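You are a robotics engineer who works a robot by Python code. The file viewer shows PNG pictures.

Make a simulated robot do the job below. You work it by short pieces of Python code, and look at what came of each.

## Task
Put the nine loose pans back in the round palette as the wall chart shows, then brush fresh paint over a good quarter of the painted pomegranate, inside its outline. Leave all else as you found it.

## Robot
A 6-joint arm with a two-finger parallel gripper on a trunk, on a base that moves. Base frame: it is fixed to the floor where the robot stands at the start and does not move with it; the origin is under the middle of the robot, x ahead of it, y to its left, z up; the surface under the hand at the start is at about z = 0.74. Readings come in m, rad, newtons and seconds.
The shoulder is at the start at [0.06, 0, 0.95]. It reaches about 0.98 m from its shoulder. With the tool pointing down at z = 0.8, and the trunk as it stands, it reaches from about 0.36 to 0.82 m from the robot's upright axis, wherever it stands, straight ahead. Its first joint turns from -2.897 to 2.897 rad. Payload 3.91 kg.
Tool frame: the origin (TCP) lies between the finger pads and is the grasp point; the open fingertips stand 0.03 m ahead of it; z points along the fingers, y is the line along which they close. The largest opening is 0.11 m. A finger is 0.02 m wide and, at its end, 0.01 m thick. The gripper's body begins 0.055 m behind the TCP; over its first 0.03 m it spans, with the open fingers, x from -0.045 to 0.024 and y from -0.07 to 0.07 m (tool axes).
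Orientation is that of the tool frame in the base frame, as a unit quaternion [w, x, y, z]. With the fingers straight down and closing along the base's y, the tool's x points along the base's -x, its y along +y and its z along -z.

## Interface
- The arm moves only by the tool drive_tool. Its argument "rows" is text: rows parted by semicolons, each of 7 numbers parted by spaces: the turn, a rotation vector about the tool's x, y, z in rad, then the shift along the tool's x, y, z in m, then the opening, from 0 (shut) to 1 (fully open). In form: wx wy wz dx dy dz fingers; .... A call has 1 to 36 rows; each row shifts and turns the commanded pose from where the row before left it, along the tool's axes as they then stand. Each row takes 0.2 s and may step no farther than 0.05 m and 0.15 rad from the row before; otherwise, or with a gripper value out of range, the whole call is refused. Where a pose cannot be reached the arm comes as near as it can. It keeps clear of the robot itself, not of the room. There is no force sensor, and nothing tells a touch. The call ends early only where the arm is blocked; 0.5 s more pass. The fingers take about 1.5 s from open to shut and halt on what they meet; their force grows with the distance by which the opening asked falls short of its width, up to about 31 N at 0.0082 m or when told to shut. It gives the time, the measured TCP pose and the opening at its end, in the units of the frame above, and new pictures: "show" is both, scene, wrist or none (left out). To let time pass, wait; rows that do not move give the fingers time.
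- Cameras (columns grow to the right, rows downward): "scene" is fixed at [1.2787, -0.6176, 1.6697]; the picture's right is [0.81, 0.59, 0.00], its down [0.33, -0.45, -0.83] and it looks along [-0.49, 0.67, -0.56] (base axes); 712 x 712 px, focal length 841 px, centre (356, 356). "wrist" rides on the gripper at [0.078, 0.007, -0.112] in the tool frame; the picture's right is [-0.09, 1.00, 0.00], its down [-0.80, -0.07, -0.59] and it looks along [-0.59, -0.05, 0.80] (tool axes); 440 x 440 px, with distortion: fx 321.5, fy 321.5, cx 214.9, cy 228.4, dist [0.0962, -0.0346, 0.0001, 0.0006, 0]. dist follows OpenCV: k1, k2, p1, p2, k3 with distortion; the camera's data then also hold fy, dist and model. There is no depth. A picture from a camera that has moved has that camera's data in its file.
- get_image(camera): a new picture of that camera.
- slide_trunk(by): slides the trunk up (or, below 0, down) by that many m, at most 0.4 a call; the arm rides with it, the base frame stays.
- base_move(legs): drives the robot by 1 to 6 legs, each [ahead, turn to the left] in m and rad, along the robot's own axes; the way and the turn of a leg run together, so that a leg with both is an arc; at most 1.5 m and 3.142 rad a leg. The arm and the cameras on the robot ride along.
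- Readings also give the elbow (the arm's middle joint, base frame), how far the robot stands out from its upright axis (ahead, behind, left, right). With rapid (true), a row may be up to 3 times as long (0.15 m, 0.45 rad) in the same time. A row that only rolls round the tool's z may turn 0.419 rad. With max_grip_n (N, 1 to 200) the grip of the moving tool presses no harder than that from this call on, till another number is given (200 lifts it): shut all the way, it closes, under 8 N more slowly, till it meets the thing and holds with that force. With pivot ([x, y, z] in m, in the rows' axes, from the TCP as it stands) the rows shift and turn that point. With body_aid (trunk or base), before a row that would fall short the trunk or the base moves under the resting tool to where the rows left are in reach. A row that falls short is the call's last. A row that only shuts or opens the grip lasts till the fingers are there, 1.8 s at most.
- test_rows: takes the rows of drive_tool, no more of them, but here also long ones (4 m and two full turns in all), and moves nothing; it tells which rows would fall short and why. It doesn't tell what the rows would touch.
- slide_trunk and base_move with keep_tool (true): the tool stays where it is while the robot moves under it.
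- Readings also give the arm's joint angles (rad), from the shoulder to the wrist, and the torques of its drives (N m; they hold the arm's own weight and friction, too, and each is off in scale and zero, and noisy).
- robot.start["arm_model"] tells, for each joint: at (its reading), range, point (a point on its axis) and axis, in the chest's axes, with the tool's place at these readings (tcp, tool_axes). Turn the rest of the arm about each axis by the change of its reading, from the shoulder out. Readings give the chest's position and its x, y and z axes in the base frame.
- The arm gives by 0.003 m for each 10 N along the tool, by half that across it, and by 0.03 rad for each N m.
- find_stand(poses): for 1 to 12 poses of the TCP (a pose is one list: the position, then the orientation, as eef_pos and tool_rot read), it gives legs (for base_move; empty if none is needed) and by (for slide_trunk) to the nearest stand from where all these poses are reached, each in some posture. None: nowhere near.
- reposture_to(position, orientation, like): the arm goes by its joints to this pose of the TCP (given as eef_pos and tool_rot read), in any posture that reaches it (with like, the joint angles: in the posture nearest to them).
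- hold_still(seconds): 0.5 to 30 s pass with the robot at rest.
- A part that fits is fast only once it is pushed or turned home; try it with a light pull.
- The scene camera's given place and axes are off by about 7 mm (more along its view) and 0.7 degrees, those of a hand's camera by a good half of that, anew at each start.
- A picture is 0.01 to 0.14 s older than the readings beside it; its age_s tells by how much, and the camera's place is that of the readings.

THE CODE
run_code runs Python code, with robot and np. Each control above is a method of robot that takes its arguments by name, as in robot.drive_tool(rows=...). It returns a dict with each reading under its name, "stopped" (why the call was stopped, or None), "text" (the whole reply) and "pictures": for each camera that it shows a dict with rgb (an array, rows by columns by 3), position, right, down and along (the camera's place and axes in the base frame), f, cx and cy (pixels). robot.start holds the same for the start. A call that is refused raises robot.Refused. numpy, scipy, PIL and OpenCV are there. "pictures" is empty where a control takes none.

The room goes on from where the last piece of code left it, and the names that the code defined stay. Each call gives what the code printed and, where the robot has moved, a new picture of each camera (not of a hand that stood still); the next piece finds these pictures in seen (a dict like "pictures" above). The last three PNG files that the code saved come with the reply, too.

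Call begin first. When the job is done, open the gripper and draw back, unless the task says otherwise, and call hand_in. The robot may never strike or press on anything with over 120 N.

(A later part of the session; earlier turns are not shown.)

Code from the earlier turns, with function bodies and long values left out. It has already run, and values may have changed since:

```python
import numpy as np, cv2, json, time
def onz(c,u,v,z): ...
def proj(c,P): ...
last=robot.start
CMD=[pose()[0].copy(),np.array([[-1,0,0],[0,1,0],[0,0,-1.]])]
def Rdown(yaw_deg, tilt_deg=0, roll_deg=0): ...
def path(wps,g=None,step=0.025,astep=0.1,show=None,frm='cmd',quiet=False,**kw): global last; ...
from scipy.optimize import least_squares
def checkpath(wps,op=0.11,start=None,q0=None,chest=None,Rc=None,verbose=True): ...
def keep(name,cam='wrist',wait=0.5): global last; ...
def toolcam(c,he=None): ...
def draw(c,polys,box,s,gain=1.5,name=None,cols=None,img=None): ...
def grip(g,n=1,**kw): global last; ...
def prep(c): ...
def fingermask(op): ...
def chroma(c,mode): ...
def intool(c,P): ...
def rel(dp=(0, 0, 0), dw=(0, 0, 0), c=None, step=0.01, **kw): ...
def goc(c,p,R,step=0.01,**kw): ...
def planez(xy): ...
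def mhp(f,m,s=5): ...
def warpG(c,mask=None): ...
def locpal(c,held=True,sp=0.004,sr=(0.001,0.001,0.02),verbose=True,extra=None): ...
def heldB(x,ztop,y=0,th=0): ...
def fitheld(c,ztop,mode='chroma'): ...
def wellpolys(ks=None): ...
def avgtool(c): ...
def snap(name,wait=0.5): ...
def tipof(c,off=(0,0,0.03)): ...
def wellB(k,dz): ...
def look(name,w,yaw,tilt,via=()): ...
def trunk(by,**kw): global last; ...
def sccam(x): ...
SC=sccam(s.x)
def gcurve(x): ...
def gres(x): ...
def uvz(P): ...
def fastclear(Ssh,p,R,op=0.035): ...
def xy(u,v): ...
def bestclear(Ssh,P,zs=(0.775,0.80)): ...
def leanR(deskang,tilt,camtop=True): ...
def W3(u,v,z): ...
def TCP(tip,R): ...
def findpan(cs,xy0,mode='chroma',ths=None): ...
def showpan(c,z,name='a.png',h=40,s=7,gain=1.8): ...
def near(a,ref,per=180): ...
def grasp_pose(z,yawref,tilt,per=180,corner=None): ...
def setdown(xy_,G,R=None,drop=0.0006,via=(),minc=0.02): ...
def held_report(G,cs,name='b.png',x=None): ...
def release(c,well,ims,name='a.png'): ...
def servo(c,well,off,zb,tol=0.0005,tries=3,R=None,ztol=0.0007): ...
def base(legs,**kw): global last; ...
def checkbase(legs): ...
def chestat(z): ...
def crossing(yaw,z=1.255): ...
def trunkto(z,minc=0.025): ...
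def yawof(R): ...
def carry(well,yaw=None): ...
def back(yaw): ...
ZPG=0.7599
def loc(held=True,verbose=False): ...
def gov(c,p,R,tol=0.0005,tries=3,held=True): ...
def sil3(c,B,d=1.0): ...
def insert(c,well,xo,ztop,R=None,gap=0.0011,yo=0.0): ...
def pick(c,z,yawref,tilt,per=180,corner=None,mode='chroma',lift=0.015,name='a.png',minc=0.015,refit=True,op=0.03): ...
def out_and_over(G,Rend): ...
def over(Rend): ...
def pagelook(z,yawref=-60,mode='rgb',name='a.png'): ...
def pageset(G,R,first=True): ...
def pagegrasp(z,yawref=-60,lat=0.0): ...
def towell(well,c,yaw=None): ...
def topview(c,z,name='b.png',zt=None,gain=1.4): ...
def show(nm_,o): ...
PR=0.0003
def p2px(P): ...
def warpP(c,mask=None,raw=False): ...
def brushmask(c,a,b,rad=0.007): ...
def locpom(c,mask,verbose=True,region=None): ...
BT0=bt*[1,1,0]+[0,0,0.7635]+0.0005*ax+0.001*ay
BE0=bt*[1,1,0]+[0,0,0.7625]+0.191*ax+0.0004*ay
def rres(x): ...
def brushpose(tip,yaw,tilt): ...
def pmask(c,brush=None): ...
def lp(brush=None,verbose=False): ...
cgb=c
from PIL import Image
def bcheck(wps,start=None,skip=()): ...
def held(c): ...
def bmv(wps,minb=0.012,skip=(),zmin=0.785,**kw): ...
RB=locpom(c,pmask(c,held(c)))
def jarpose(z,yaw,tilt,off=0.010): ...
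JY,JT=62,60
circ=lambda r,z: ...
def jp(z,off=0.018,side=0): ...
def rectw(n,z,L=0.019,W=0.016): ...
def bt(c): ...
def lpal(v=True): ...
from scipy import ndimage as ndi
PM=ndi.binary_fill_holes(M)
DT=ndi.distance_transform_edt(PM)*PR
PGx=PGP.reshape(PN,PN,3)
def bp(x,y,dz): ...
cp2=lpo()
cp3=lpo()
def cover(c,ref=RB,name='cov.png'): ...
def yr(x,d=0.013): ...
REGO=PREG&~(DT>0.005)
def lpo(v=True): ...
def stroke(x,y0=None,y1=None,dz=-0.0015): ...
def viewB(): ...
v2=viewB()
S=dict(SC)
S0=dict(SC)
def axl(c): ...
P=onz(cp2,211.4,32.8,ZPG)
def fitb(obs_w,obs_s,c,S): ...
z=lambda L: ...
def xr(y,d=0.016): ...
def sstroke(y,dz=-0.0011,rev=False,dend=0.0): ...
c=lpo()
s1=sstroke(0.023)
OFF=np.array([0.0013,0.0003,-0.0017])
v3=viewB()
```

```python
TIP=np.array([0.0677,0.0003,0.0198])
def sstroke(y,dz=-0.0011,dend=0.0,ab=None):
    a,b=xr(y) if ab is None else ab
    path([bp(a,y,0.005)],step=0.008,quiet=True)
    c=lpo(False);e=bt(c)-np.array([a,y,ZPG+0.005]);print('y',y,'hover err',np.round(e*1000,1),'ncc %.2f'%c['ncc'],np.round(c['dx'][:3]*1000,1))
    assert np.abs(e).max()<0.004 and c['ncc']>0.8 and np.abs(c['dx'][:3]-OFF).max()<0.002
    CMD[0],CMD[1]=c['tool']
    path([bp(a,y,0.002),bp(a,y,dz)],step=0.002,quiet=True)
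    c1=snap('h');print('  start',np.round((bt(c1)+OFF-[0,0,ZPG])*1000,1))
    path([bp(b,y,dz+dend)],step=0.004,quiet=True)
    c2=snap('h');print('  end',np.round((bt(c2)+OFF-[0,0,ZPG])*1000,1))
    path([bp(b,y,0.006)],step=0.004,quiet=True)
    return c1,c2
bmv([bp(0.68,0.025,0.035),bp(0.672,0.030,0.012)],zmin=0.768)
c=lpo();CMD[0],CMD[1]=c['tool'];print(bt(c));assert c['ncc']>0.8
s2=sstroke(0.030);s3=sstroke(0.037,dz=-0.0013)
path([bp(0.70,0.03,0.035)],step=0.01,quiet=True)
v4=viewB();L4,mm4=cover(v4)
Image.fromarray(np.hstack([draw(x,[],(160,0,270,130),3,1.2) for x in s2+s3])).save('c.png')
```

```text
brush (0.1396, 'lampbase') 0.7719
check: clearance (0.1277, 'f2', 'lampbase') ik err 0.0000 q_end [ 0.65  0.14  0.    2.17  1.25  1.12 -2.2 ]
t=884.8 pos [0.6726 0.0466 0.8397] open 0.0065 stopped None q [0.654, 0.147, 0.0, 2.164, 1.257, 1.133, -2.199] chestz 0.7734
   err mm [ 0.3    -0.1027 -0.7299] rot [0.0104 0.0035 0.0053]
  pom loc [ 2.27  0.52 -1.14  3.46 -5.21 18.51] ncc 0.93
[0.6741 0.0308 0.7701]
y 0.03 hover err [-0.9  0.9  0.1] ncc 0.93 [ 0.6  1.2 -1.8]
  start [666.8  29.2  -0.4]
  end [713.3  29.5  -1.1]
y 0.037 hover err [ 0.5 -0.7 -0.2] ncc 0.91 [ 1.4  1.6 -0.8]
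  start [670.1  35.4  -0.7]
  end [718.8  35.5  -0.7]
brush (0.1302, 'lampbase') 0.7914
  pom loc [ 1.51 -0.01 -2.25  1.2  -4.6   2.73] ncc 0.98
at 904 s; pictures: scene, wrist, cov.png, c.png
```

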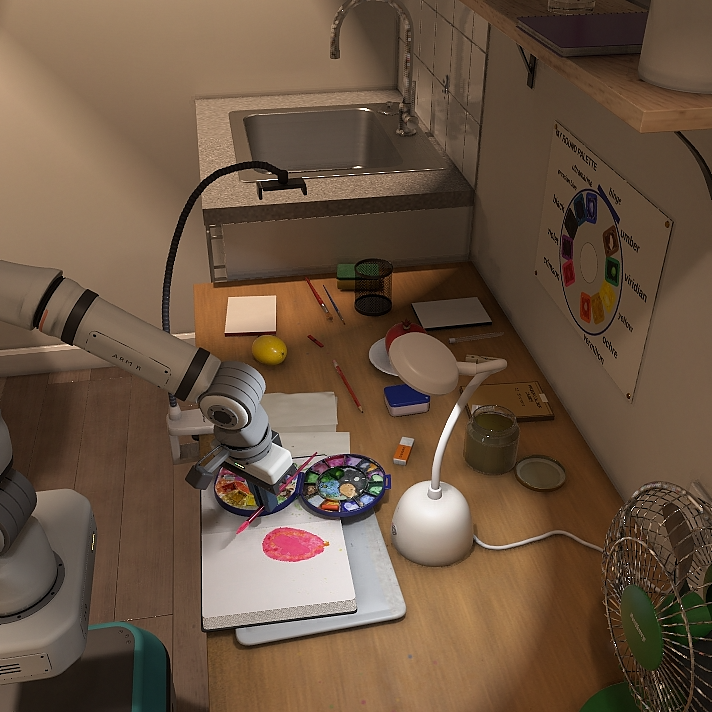

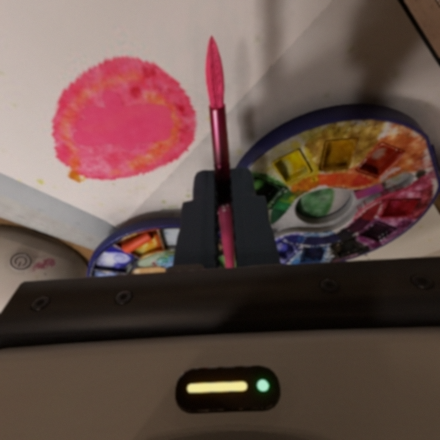

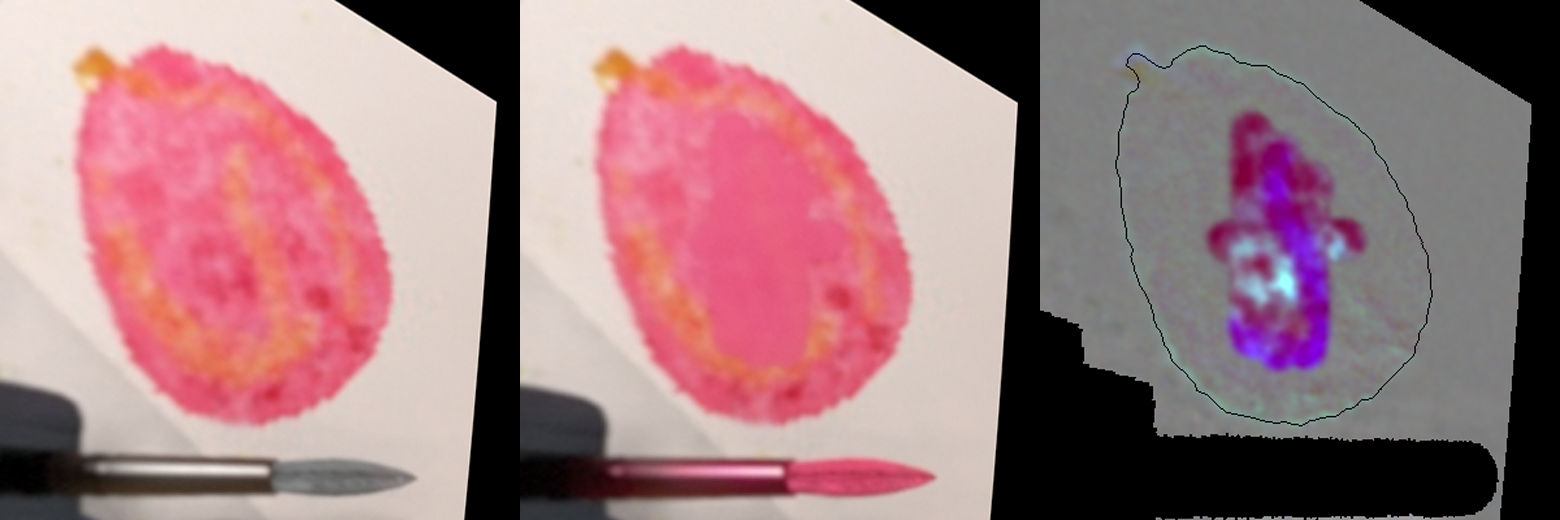

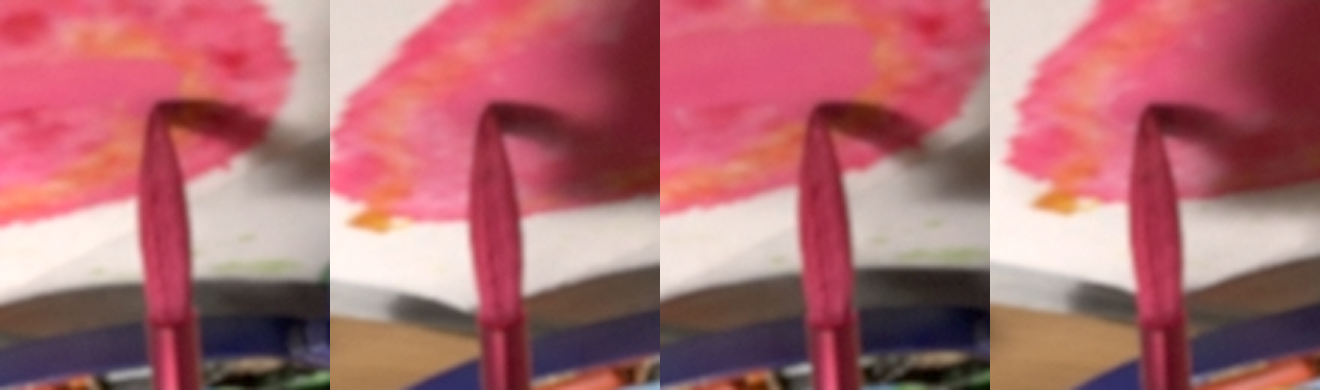

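```python
def measure(L,m):
    d=np.linalg.norm(L,axis=2);F=(d>0.085)&m&(DT>0.002)
    F=ndi.binary_opening(F,iterations=2);F=ndi.binary_fill_holes(ndi.binary_closing(F,iterations=4))
    lab,n=ndi.label(F);F=lab==1+np.argmax(ndi.sum(F,lab,range(1,n+1)))
    print('fresh mm2 %.0f share %.3f least distance to outline mm %.1f'%(F.sum()*PR**2*1e6,F.sum()/PM.sum(),DT[F].min()*1000));return F
measure(L4,mm4)
TIP=np.array([0.0676,0.0003,0.0186])
bmv([bp(0.68,0.015,0.035),bp(0.673,0.016,0.012)],zmin=0.768)
c=lpo();CMD[0],CMD[1]=c['tool'];print(bt(c));assert c['ncc']>0.8
s4=sstroke(0.016,ab=(0.671,0.699))
s5=sstroke(0.044,ab=(0.682,0.718),dz=-0.0013)
path([bp(0.70,0.03,0.035)],step=0.01,quiet=True)
v5=viewB();L5,mm5=cover(v5);F5=measure(L5,mm5)
Image.fromarray(np.hstack([draw(x,[],(160,0,270,130),3,1.2) for x in s4+s5])).save('c.png')
```

```text
fresh mm2 1334 share 0.286 least distance to outline mm 10.1
brush (0.1402, 'lampbase') 0.7719
check: clearance (0.1344, 'f2', 'lampbase') ik err 0.0000 q_end [ 0.69  0.14  0.    2.17  1.23  1.15 -2.21]
t=906.7 pos [0.6733 0.0338 0.8399] open 0.0065 stopped None q [0.682, 0.141, 0.0, 2.166, 1.232, 1.143, -2.197] chestz 0.7734
   err mm [0.     0.1081 0.1567] rot [-0.0035  0.0026 -0.0017]
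  pom loc [ 1.47  0.95 -1.84  1.73 -6.05 10.51] ncc 0.92
[0.6741 0.0168 0.7705]
y 0.016 hover err [ 0.8 -0.3 -0.1] ncc 0.93 [ 0.2  1.  -1.4]
  start [670.5  15.5   0.3]
  end [699.4  15.8   0.3]
y 0.044 hover err [ 0.5 -0.2  0.7] ncc 0.91 [ 2.1  1.  -2.2]
  start [681.9  42.9  -0.7]
  end [717.4  42.4  -1.7]
brush (0.1302, 'lampbase') 0.7914
  pom loc [ 0.38 -0.29 -2.14  1.27 -4.33  2.49] ncc 0.98
fresh mm2 1800 share 0.385 least distance to outline mm 10.0
at 924 s; pictures: scene, wrist, cov.png, c.png
```

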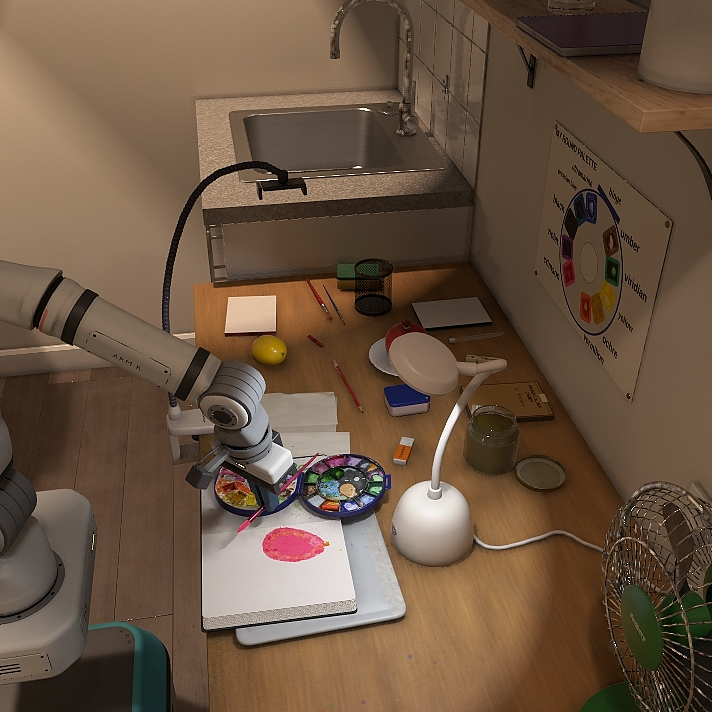

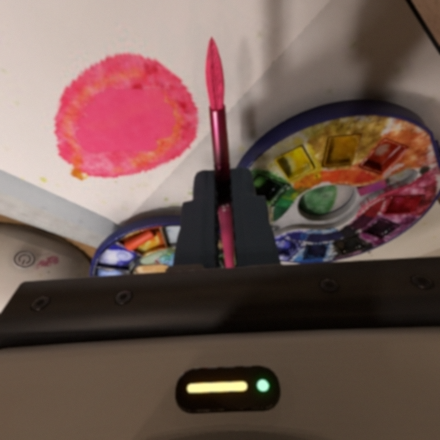

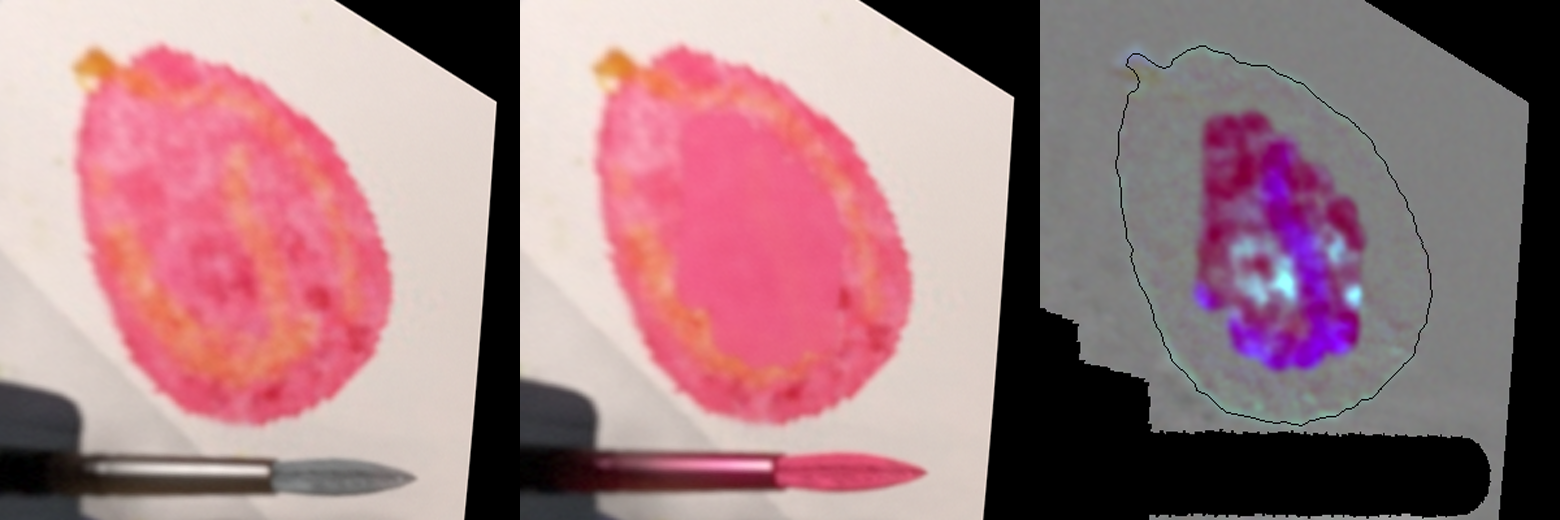

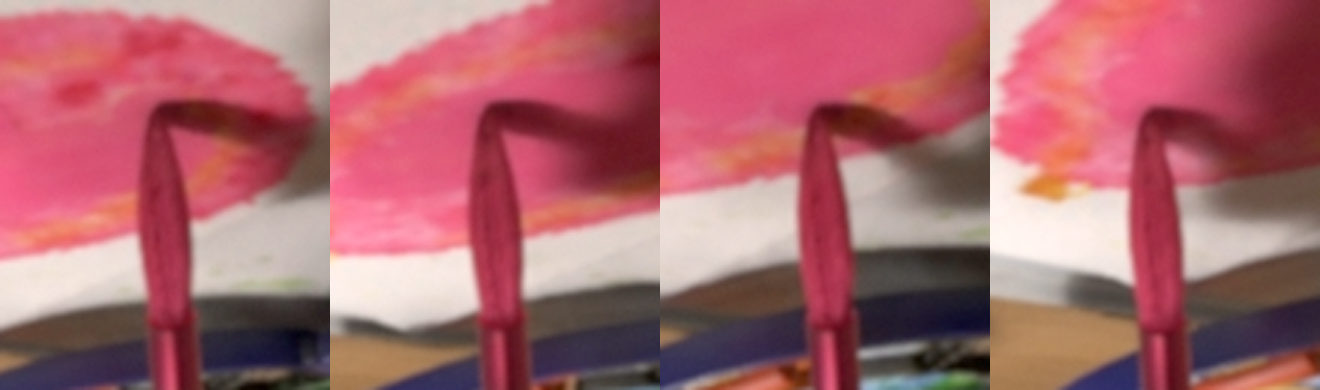

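```python
s=keep('s5','scene',0);S=dict(SC);S['rgb']=s['rgb']
Image.fromarray(np.hstack([draw(S,[axl(v5)],(220,430,340,550),6,1.1),draw(S,[],(220,430,340,550),6,1.1)])).save('s.png')
Image.fromarray(np.hstack([draw(x,[],(185,15,255,175),6,1.3) for x in (RB,v2,v5)])).save('c.png')
```

```text
at 924 s; pictures: s.png, c.png
```

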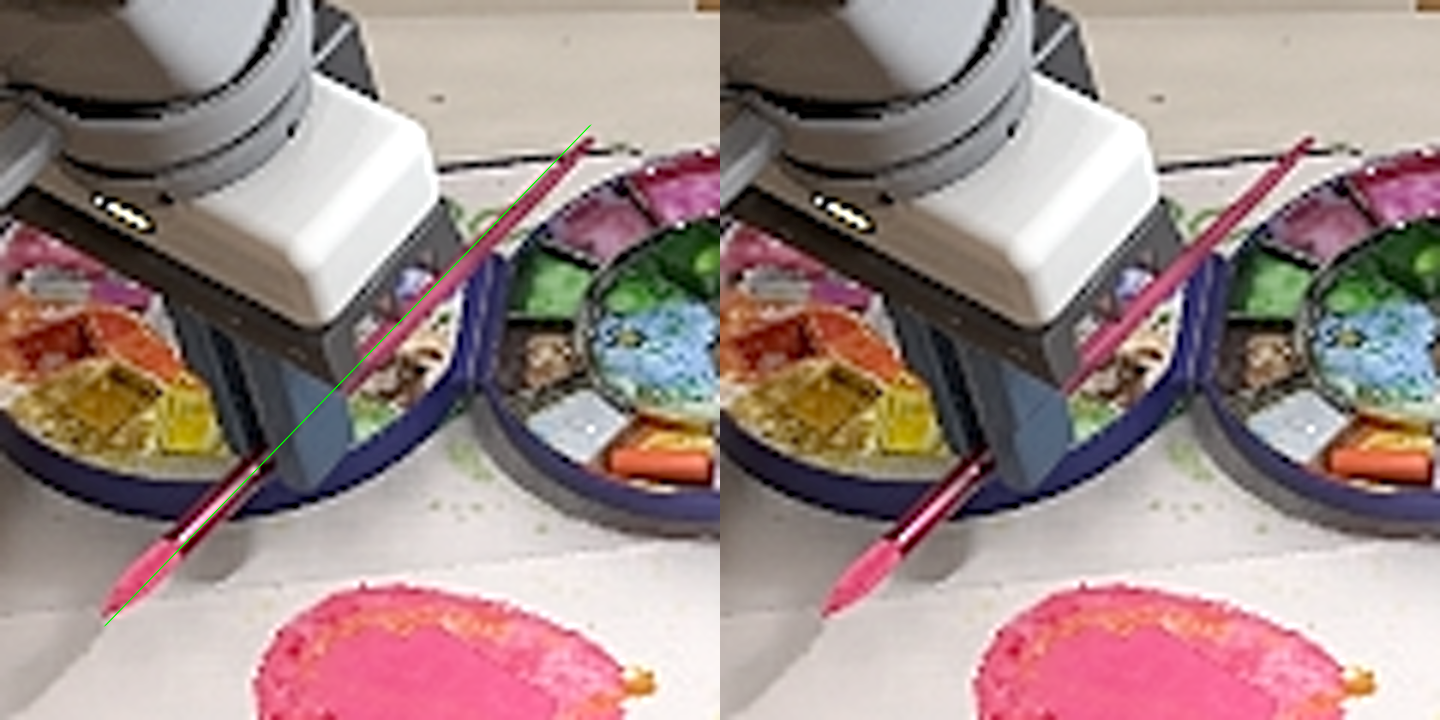

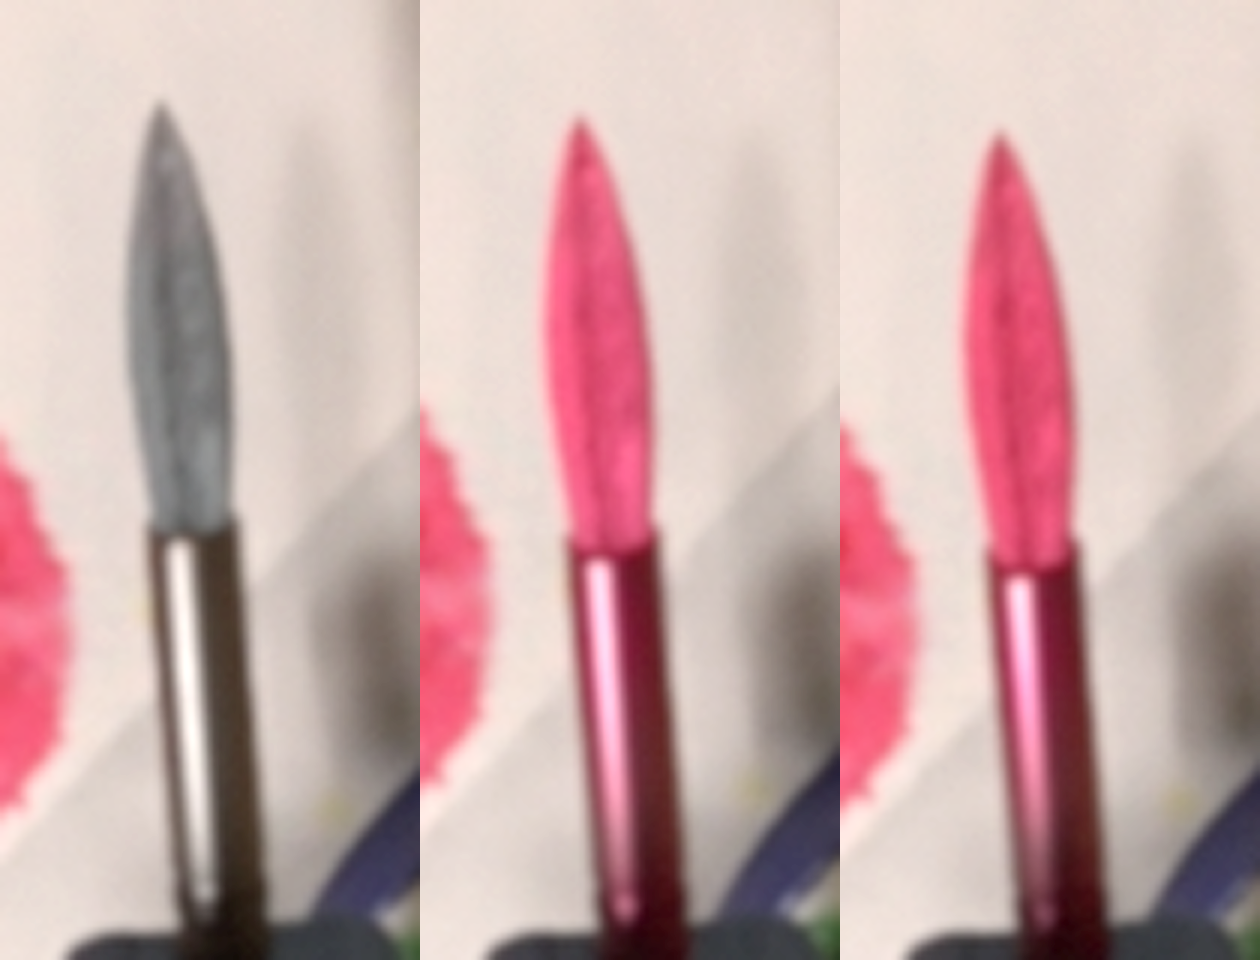

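```python
x,r_,P=fitb(np.array([(211.6,37.0),(217.2,109.0)]),z([(103,613),(177,543),(592,139)]),v5,S);print(x,r_,P)
TIP=np.array([P[0][0],0.0003,P[0][2]+0.0008]);TAIL=P[2].copy()
JT=65
w=[brushpose((0.62,0.03,0.84),85,30),brushpose((0.64,0.16,0.86),72,52),brushpose((0.72,0.28,0.86),JY,JT),jarpose(0.85,JY,JT)]
bmv(w)
bmv([jarpose(0.812,JY,JT,0.012)],minb=0.008,step=0.012)
c=snap('j5');print(bt(c))
s=keep('sj1','scene',0);S=dict(SC);S['rgb']=s['rgb']
a=draw(c,[circ(0.034,0.825)],(80,0,360,200),3,1.5)
b=draw(S,[circ(0.034,0.825)],(420,370,560,470),6,1.5)
Image.fromarray(np.hstack([a,b])).save('j.png')
w=[jp(0.79,0.018),jp(0.776,0.021)];print(bcheck(w));checkpath(w,op=0.0065)
```

```text
[0.0679 0.0147 0.1321] [ 0.01  0.16 -0.39  0.66 -0.69  0.61 -0.21  0.11] [[ 0.0679  0.0001  0.0147]
 [ 0.0423  0.0001  0.0181]
 [-0.1205  0.0001  0.0397]]
brush (0.0217, 'jar') 0.8021
check: clearance (0.052, 'body', 'lampneck') ik err 0.0000 q_end [ 0.05  0.6   0.    1.28  1.13  0.33 -1.25]
t=928.9 pos [0.8256 0.3977 0.9143] open 0.0065 stopped None q [0.052, 0.604, 0.0, 1.281, 1.124, 0.332, -1.244] chestz 0.7734
   err mm [ 0.2419  0.273  -3.7401] rot [-0.0012  0.0037 -0.0004]
brush (0.0157, 'jar') 0.812
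check: clearance (0.034, 'f1', 'jar') ik err 0.0000 q_end [ 0.06  0.62  0.    1.35  1.39  0.31 -1.53]
t=929.9 pos [0.8253 0.3942 0.8817] open 0.0065 stopped None q [0.056, 0.621, 0.0, 1.347, 1.367, 0.307, -1.499] chestz 0.7734
   err mm [ 0.8808 -1.4611  1.6599] rot [-0.0012  0.0037 -0.0004]
[0.8175 0.3817 0.8135]
((0.0144, 'jar'), np.float64(0.776))
check: clearance (0.0072, 'f2', 'jar') ik err 0.0000 q_end [ 0.06  0.63  0.    1.43  1.69  0.31 -1.84]
at 930 s; pictures: scene, wrist, j.png
```

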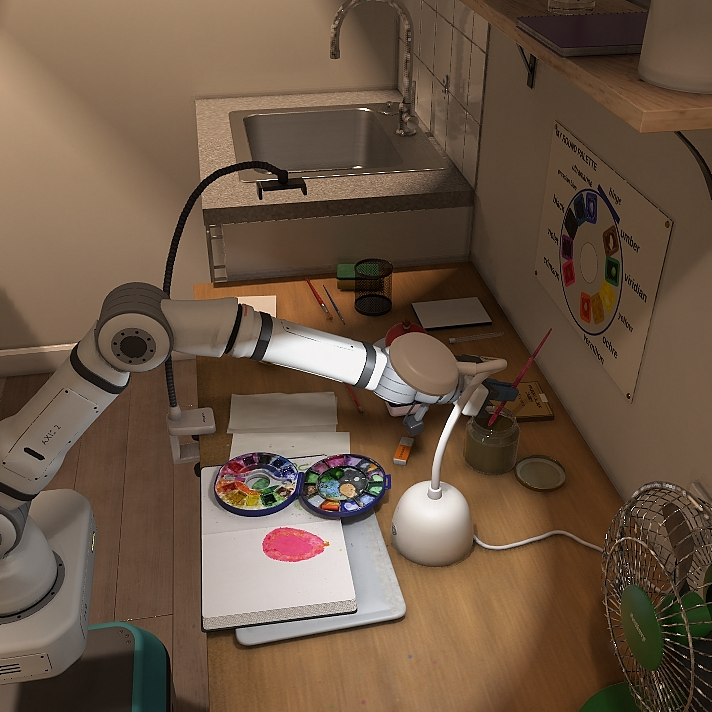

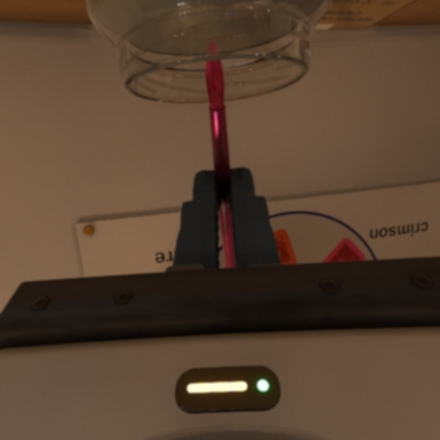

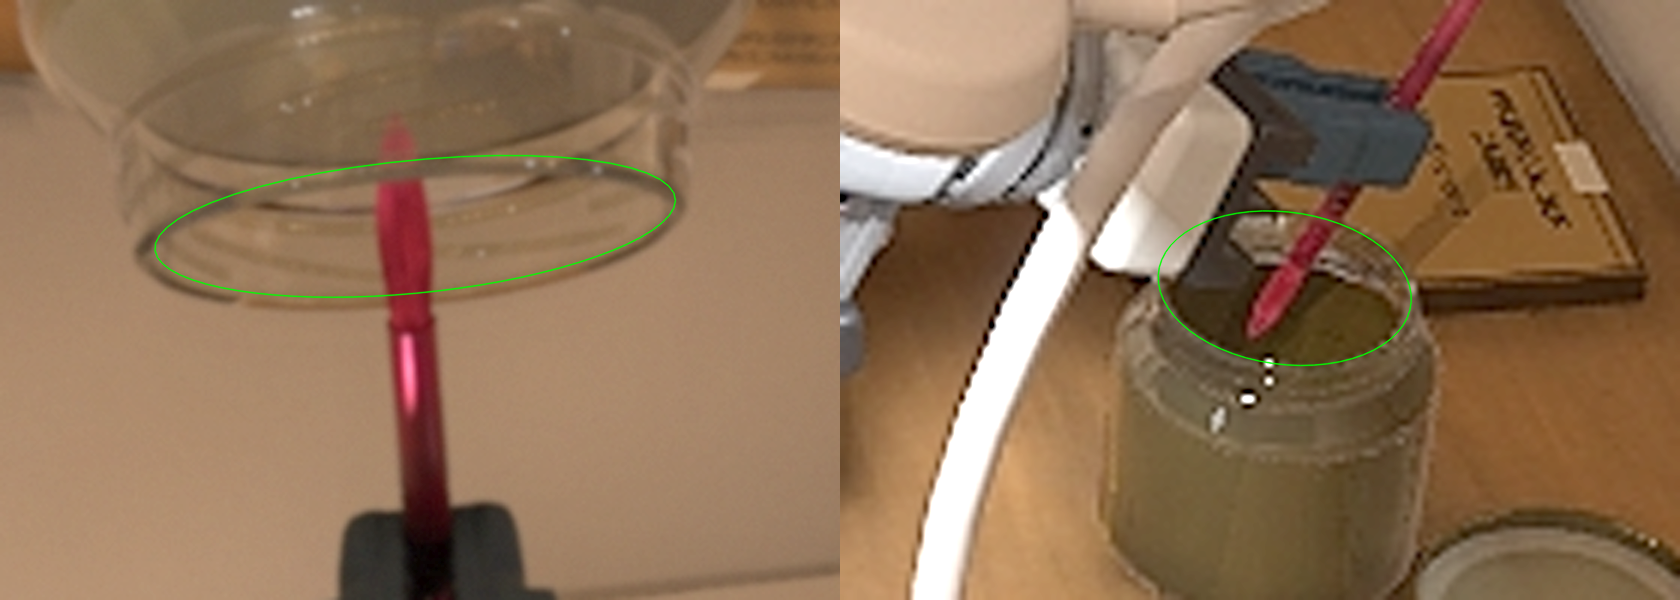

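```python
bmv([jp(0.79,0.018),jp(0.777,0.021)],minb=0.006,minc=0.004,zmin=0.77,step=0.006)
c6=snap('j6');print(bt(c6))
path([jp(0.777,0.021,s_) for s_ in (0.004,-0.004,0.004,-0.004,0.004,-0.004,0)],step=0.004)
path([jp(0.79,0.018),jp(0.815,0.012)],step=0.008)
robot.hold_still(seconds=2.0)
c7=snap('j7')
Image.fromarray(np.hstack([draw(x,[],(80,0,360,200),3,1.5) for x in (c6,c7)])).save('j.png')
```

```text
brush (0.0149, 'jar') 0.777
check: clearance (0.0077, 'f2', 'jar') ik err 0.0000 q_end [ 0.06  0.63  0.    1.43  1.68  0.31 -1.83]
t=932.3 pos [0.8194 0.3899 0.8433] open 0.0065 stopped None q [0.056, 0.634, 0.0, 1.431, 1.702, 0.304, -1.854] chestz 0.7734
   err mm [-0.7939  2.1854 -1.7401] rot [ 0.0016 -0.0031  0.0012]
[0.8129 0.3765 0.7754]
t=935.6 pos [0.819  0.388  0.8427] open 0.0065 stopped None q [0.056, 0.634, 0.0, 1.433, 1.703, 0.304, -1.855] chestz 0.7734
   err mm [-1.1939  0.2854 -2.3401] rot [ 0.0016 -0.0031  0.0012]
t=937.1 pos [0.823  0.396  0.8826] open 0.0065 stopped None q [0.051, 0.618, 0.0, 1.353, 1.396, 0.3, -1.531] chestz 0.7734
   err mm [-1.4192  0.3389 -0.4401] rot [ 0.0025 -0.0025 -0.0003]
at 940 s; pictures: scene, wrist, j.png
```

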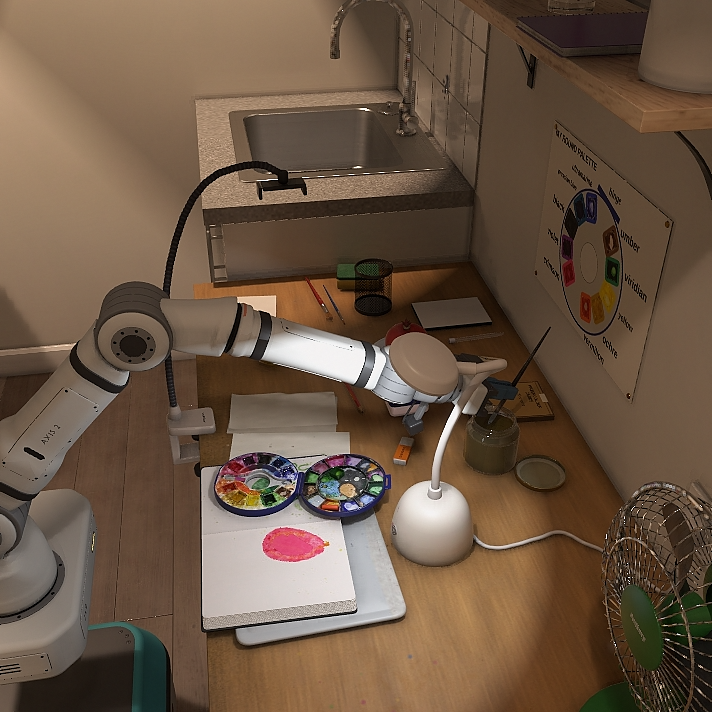

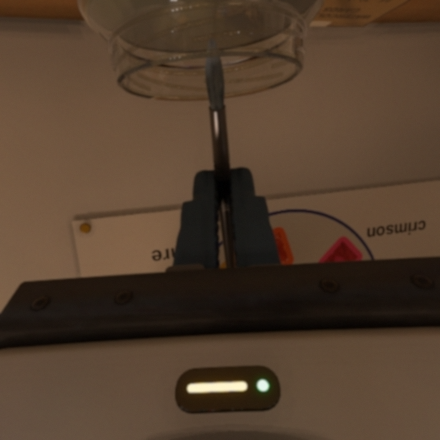

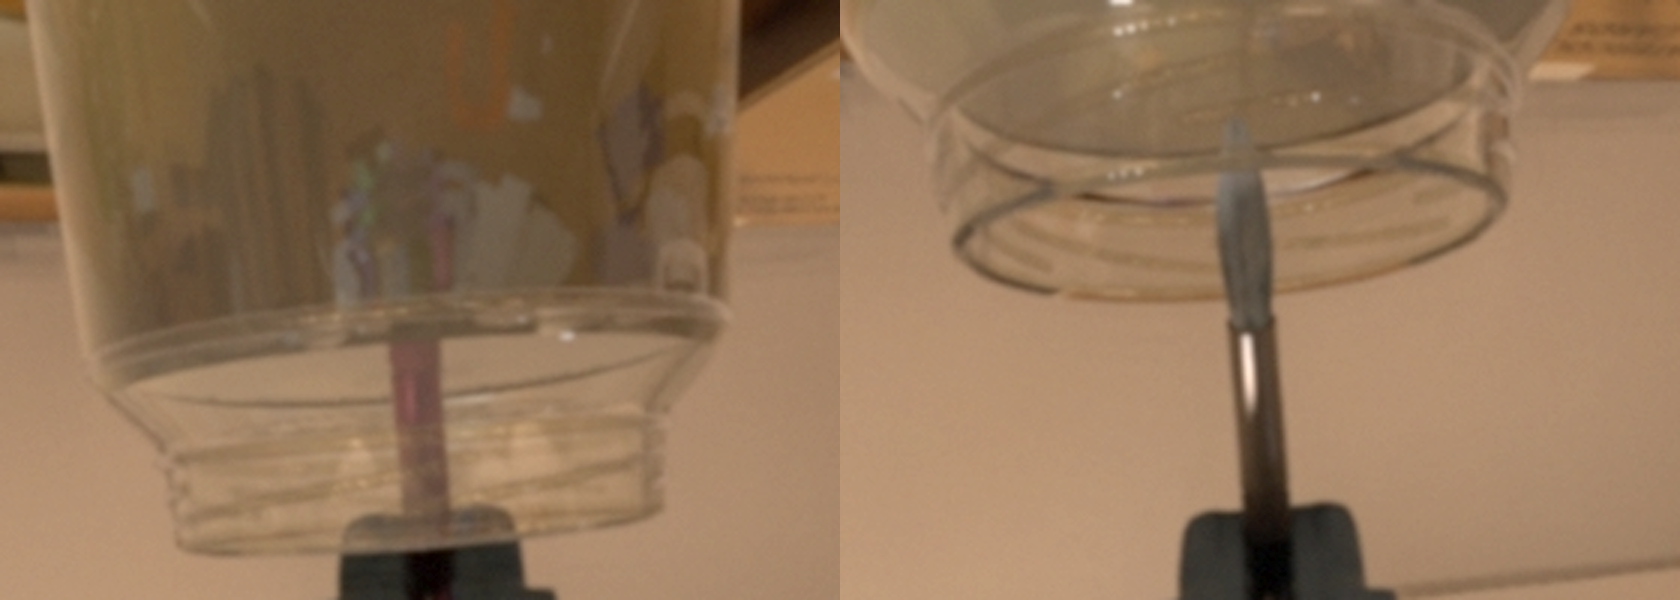

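```python
robot.hold_still(seconds=3.0)
bmv([jarpose(0.852,JY,JT,0.012)],minb=0.008,step=0.012)
axv=np.array([np.cos(np.radians(-52.4)),np.sin(np.radians(-52.4)),0])
PL=np.array([0.7365,0.0089,0.7899])+0.007*axv;RL=Rdown(-52.4,0)
w=[brushpose((0.72,0.28,0.86),JY,60),brushpose((0.64,0.16,0.86),72,52),brushpose((0.62,0.03,0.84),80,30),(np.array([0.66,0.02,0.855]),Rdown(20,8)),(PL+[0,0,0.045],RL)]
bmv(w)
c=snap('h');cl0=locpom(c,pmask(c,held(c)),region=REGO);print(cl0['tool'][0],PL)
goc(cl0,PL+[0,0,0.014],RL,step=0.008)
c=snap('h');cl1=locpom(c,pmask(c,held(c)),region=REGO);print(cl1['tool'][0],last['joint torques'])
s=keep('s6','scene',0);S=dict(SC);S['rgb']=s['rgb']
draw(S,[np.array([BT0,BE0])+[0.005,0.005,0]],(250,480,370,660),5,1.0,'s.png')
```

```text
brush (0.0152, 'jar') 0.8194
check: clearance (0.0547, 'f1', 'jar') ik err 0.0000 q_end [ 0.06  0.59  0.    1.29  1.13  0.33 -1.25]
t=943.9 pos [0.8252 0.3969 0.9192] open 0.0065 stopped None q [0.054, 0.597, 0.0, 1.278, 1.094, 0.339, -1.213] chestz 0.7734
   err mm [ 0.7808  1.2389 -0.8401] rot [-0.0041  0.0052 -0.0016]
brush (0.0226, 'jar') 0.7952
check: clearance (0.0535, 'body', 'lampneck') ik err 0.0000 q_end [ 0.4   0.26  0.    1.71 -0.    1.17  1.31]
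t=953.2 pos [0.7394 0.0019 0.8352] open 0.0065 stopped None q [0.401, 0.258, 0.0, 1.712, -0.002, 1.162, 1.321] chestz 0.7734
   err mm [-1.371 -1.454  0.3  ] rot [ 0.0009 -0.0071 -0.0029]
  pom loc [ 1.33 -0.57 -1.13 -0.18  0.27 -0.94] ncc 0.98
[0.7406 0.0023 0.834 ] [0.7408 0.0034 0.7899]
t=954.9 pos [0.7405 0.0035 0.8043] open 0.0065 stopped None q [0.4, 0.288, 0.0, 1.756, -0.003, 1.098, 1.323] chestz 0.7734
   err mm [-0.271  0.146  0.4  ] rot [-0.0027 -0.0009 -0.0029]
  pom loc [ 0.34 -0.96 -1.44 -0.34  0.41  0.18] ncc 0.97
[0.7408 0.0031 0.8038] [-0.07, -21.36, 0.75, -6.85, 0.29, 0.07, -0.03]
at 955 s; pictures: scene, wrist, s.png
```

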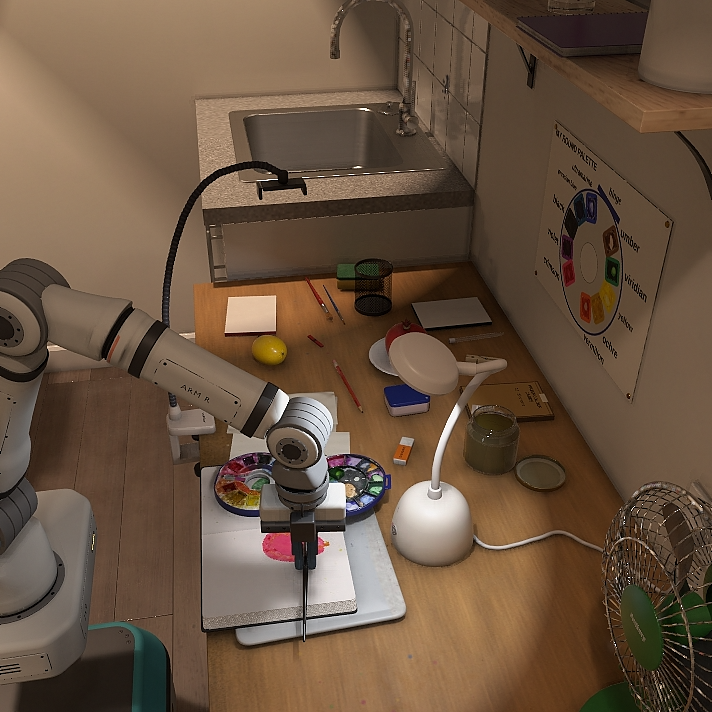

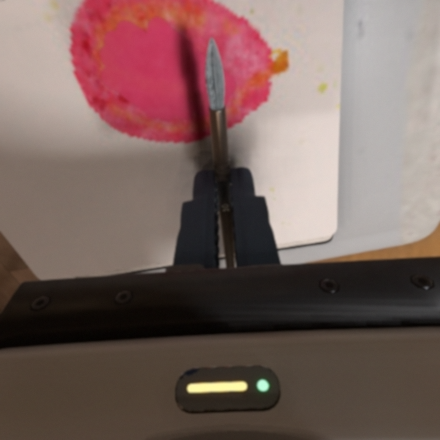

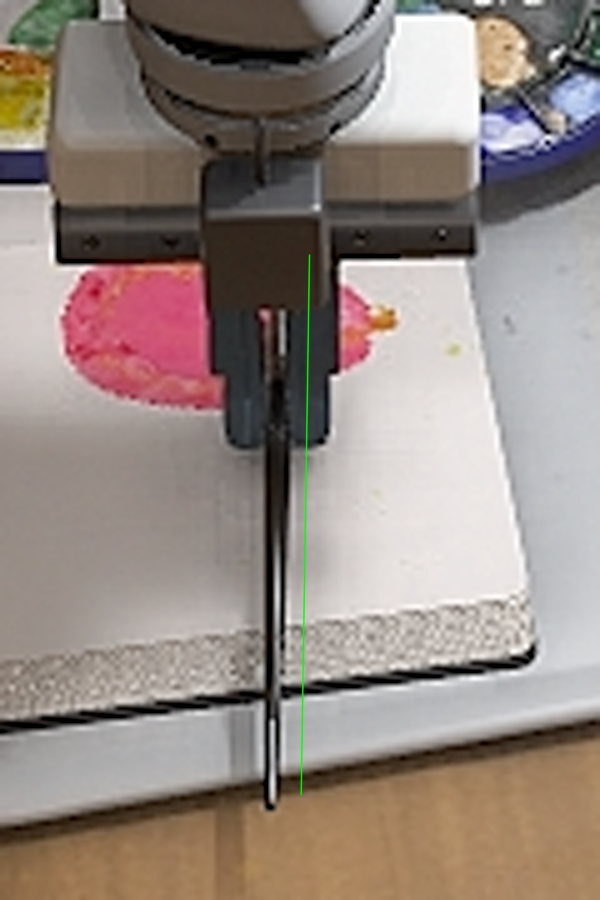

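```python
grip(0.0,3,max_grip_n=10);print(last['opening'])
goc(cl1,PL+[0,0,0.004],RL,step=0.0015)
c=snap('h');cl2=locpom(c,pmask(c,held(c)),region=REGO);print(cl2['tool'][0],last['joint torques'])
goc(cl2,PL+[0,0,0.0008],RL,step=0.001)
c=snap('h');cl3=locpom(c,pmask(c,held(c)),region=REGO);print(cl3['tool'][0],last['joint torques'],last['opening'])
Image.fromarray(np.hstack([draw(x,[],(175,15,265,275),4,1.2) for x in (cgb,cl1,cl2,cl3)])).save('c.png')
```

```text
0.0069
t=958.0 pos [0.7412 0.0033 0.7971] open 0.0069 stopped None q [0.401, 0.298, 0.0, 1.768, 0.0, 1.077, 1.309] chestz 0.7734
   err mm [ 0.429 -0.054  3.2  ] rot [-0.0009  0.0027  0.0078]
  pom loc [ 1.04  0.01 -1.73 -0.37  0.26 -2.08] ncc 0.97
[0.7413 0.0035 0.7945] [0.1, -20.77, 0.16, -6.16, 0.13, 0.0, -0.06]
t=959.7 pos [0.7398 0.003  0.7926] open 0.0069 stopped None q [0.401, 0.298, 0.0, 1.78, 0.0, 1.059, 1.314] chestz 0.7734
   err mm [-0.971 -0.354  1.9  ] rot [ 0.0036 -0.0018  0.0034]
  pom loc [ 1.24 -0.29 -1.81 -0.32  0.38 -3.13] ncc 0.97
[0.7406 0.0031 0.7904] [0.06, -21.05, 1.23, -6.98, 0.33, 0.02, 0.0] 0.0069
at 960 s; pictures: scene, wrist, c.png
```

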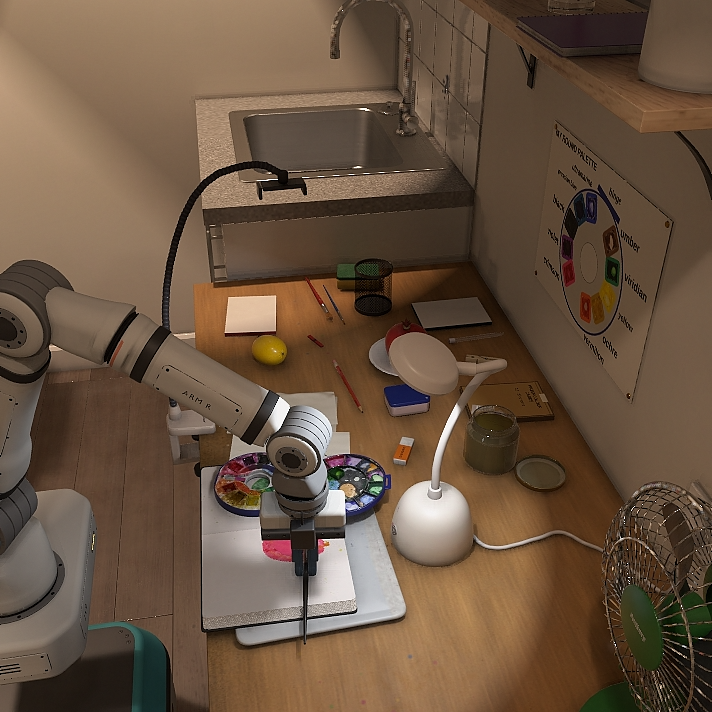

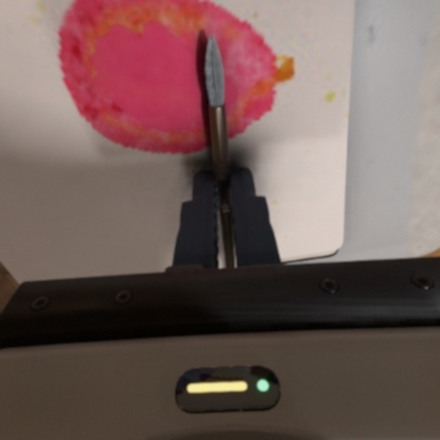

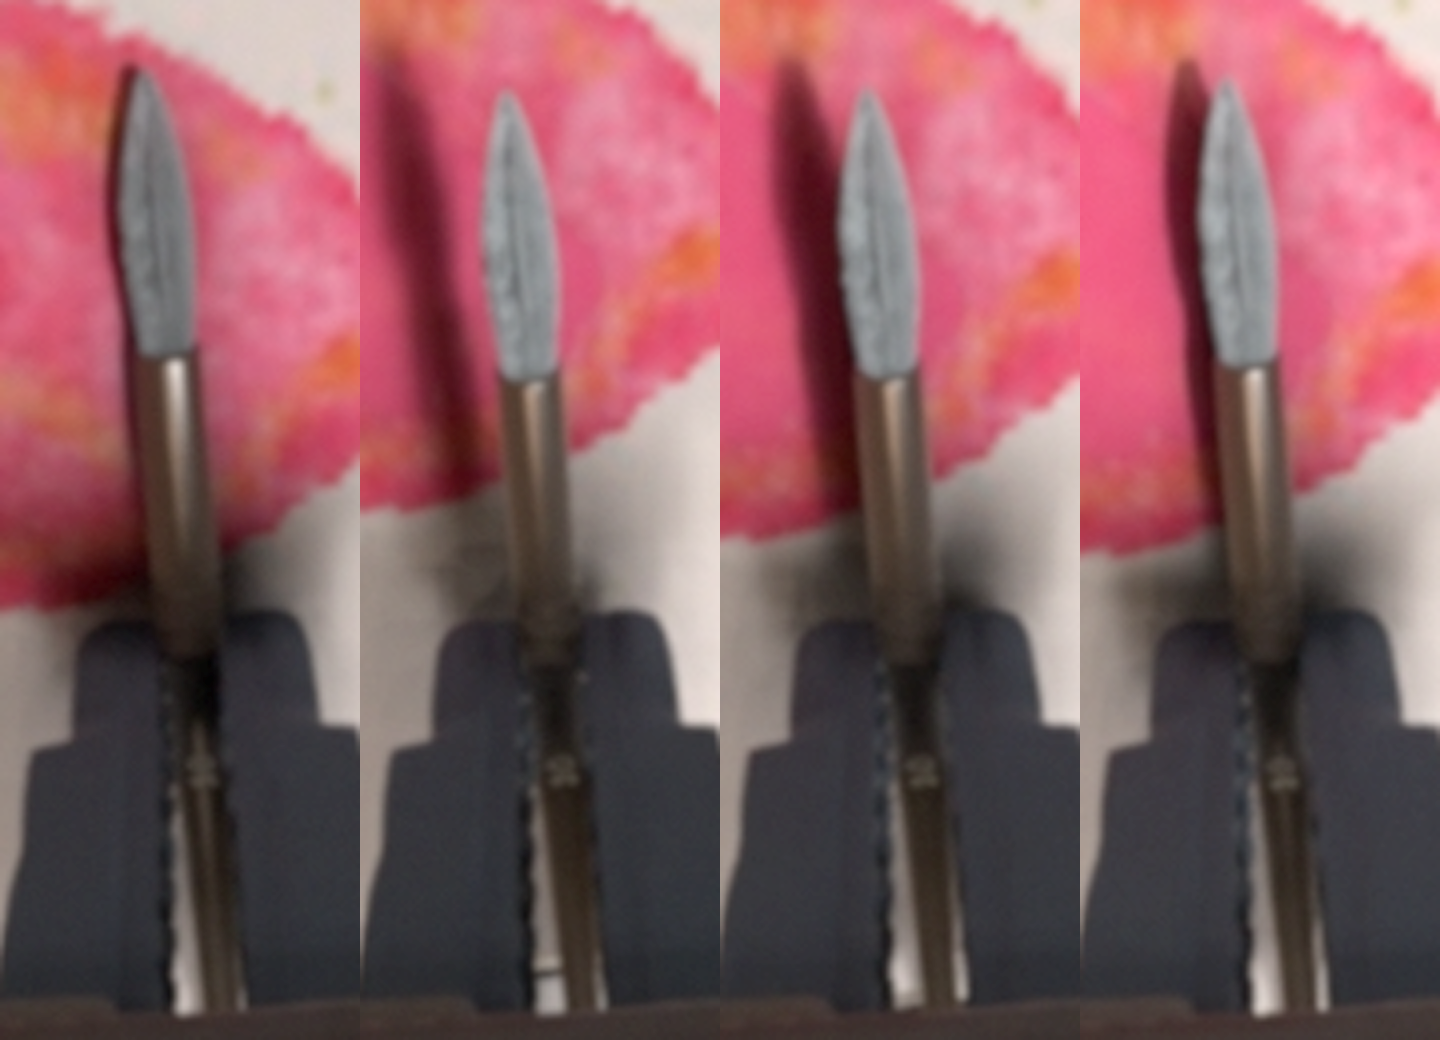

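```python
goc(cl3,np.r_[cl3['tool'][0][:2],0.7895],cl3['tool'][1],step=0.001)
c=snap('h');cl4=locpom(c,pmask(c,held(c)),region=REGO);print(cl4['tool'][0],last['joint torques'])
grip(0.1,3);robot.hold_still(seconds=1.0);cr1=snap('r1');print(last['opening'])
grip(0.2,3);robot.hold_still(seconds=1.0);cr2=snap('r2');print(last['opening'])
Image.fromarray(np.hstack([draw(x,[],(175,15,265,275),4,1.2) for x in (cl4,cr1,cr2)])).save('c.png')
```

```text
t=960.6 pos [0.7389 0.0043 0.7898] open 0.0069 stopped None q [0.4, 0.298, 0.0, 1.782, -0.002, 1.058, 1.316] chestz 0.7734
   err mm [-1.7049  1.1538  0.3   ] rot [ 0.0013 -0.0012  0.0037]
  pom loc [ 0.76 -0.66 -0.65 -0.36  0.4  -2.34] ncc 0.97
[0.7406 0.0033 0.7895] [0.37, -20.09, 0.14, -6.13, 0.25, 0.01, 0.01]
0.0111
0.0221
at 966 s; pictures: scene, wrist, c.png
```

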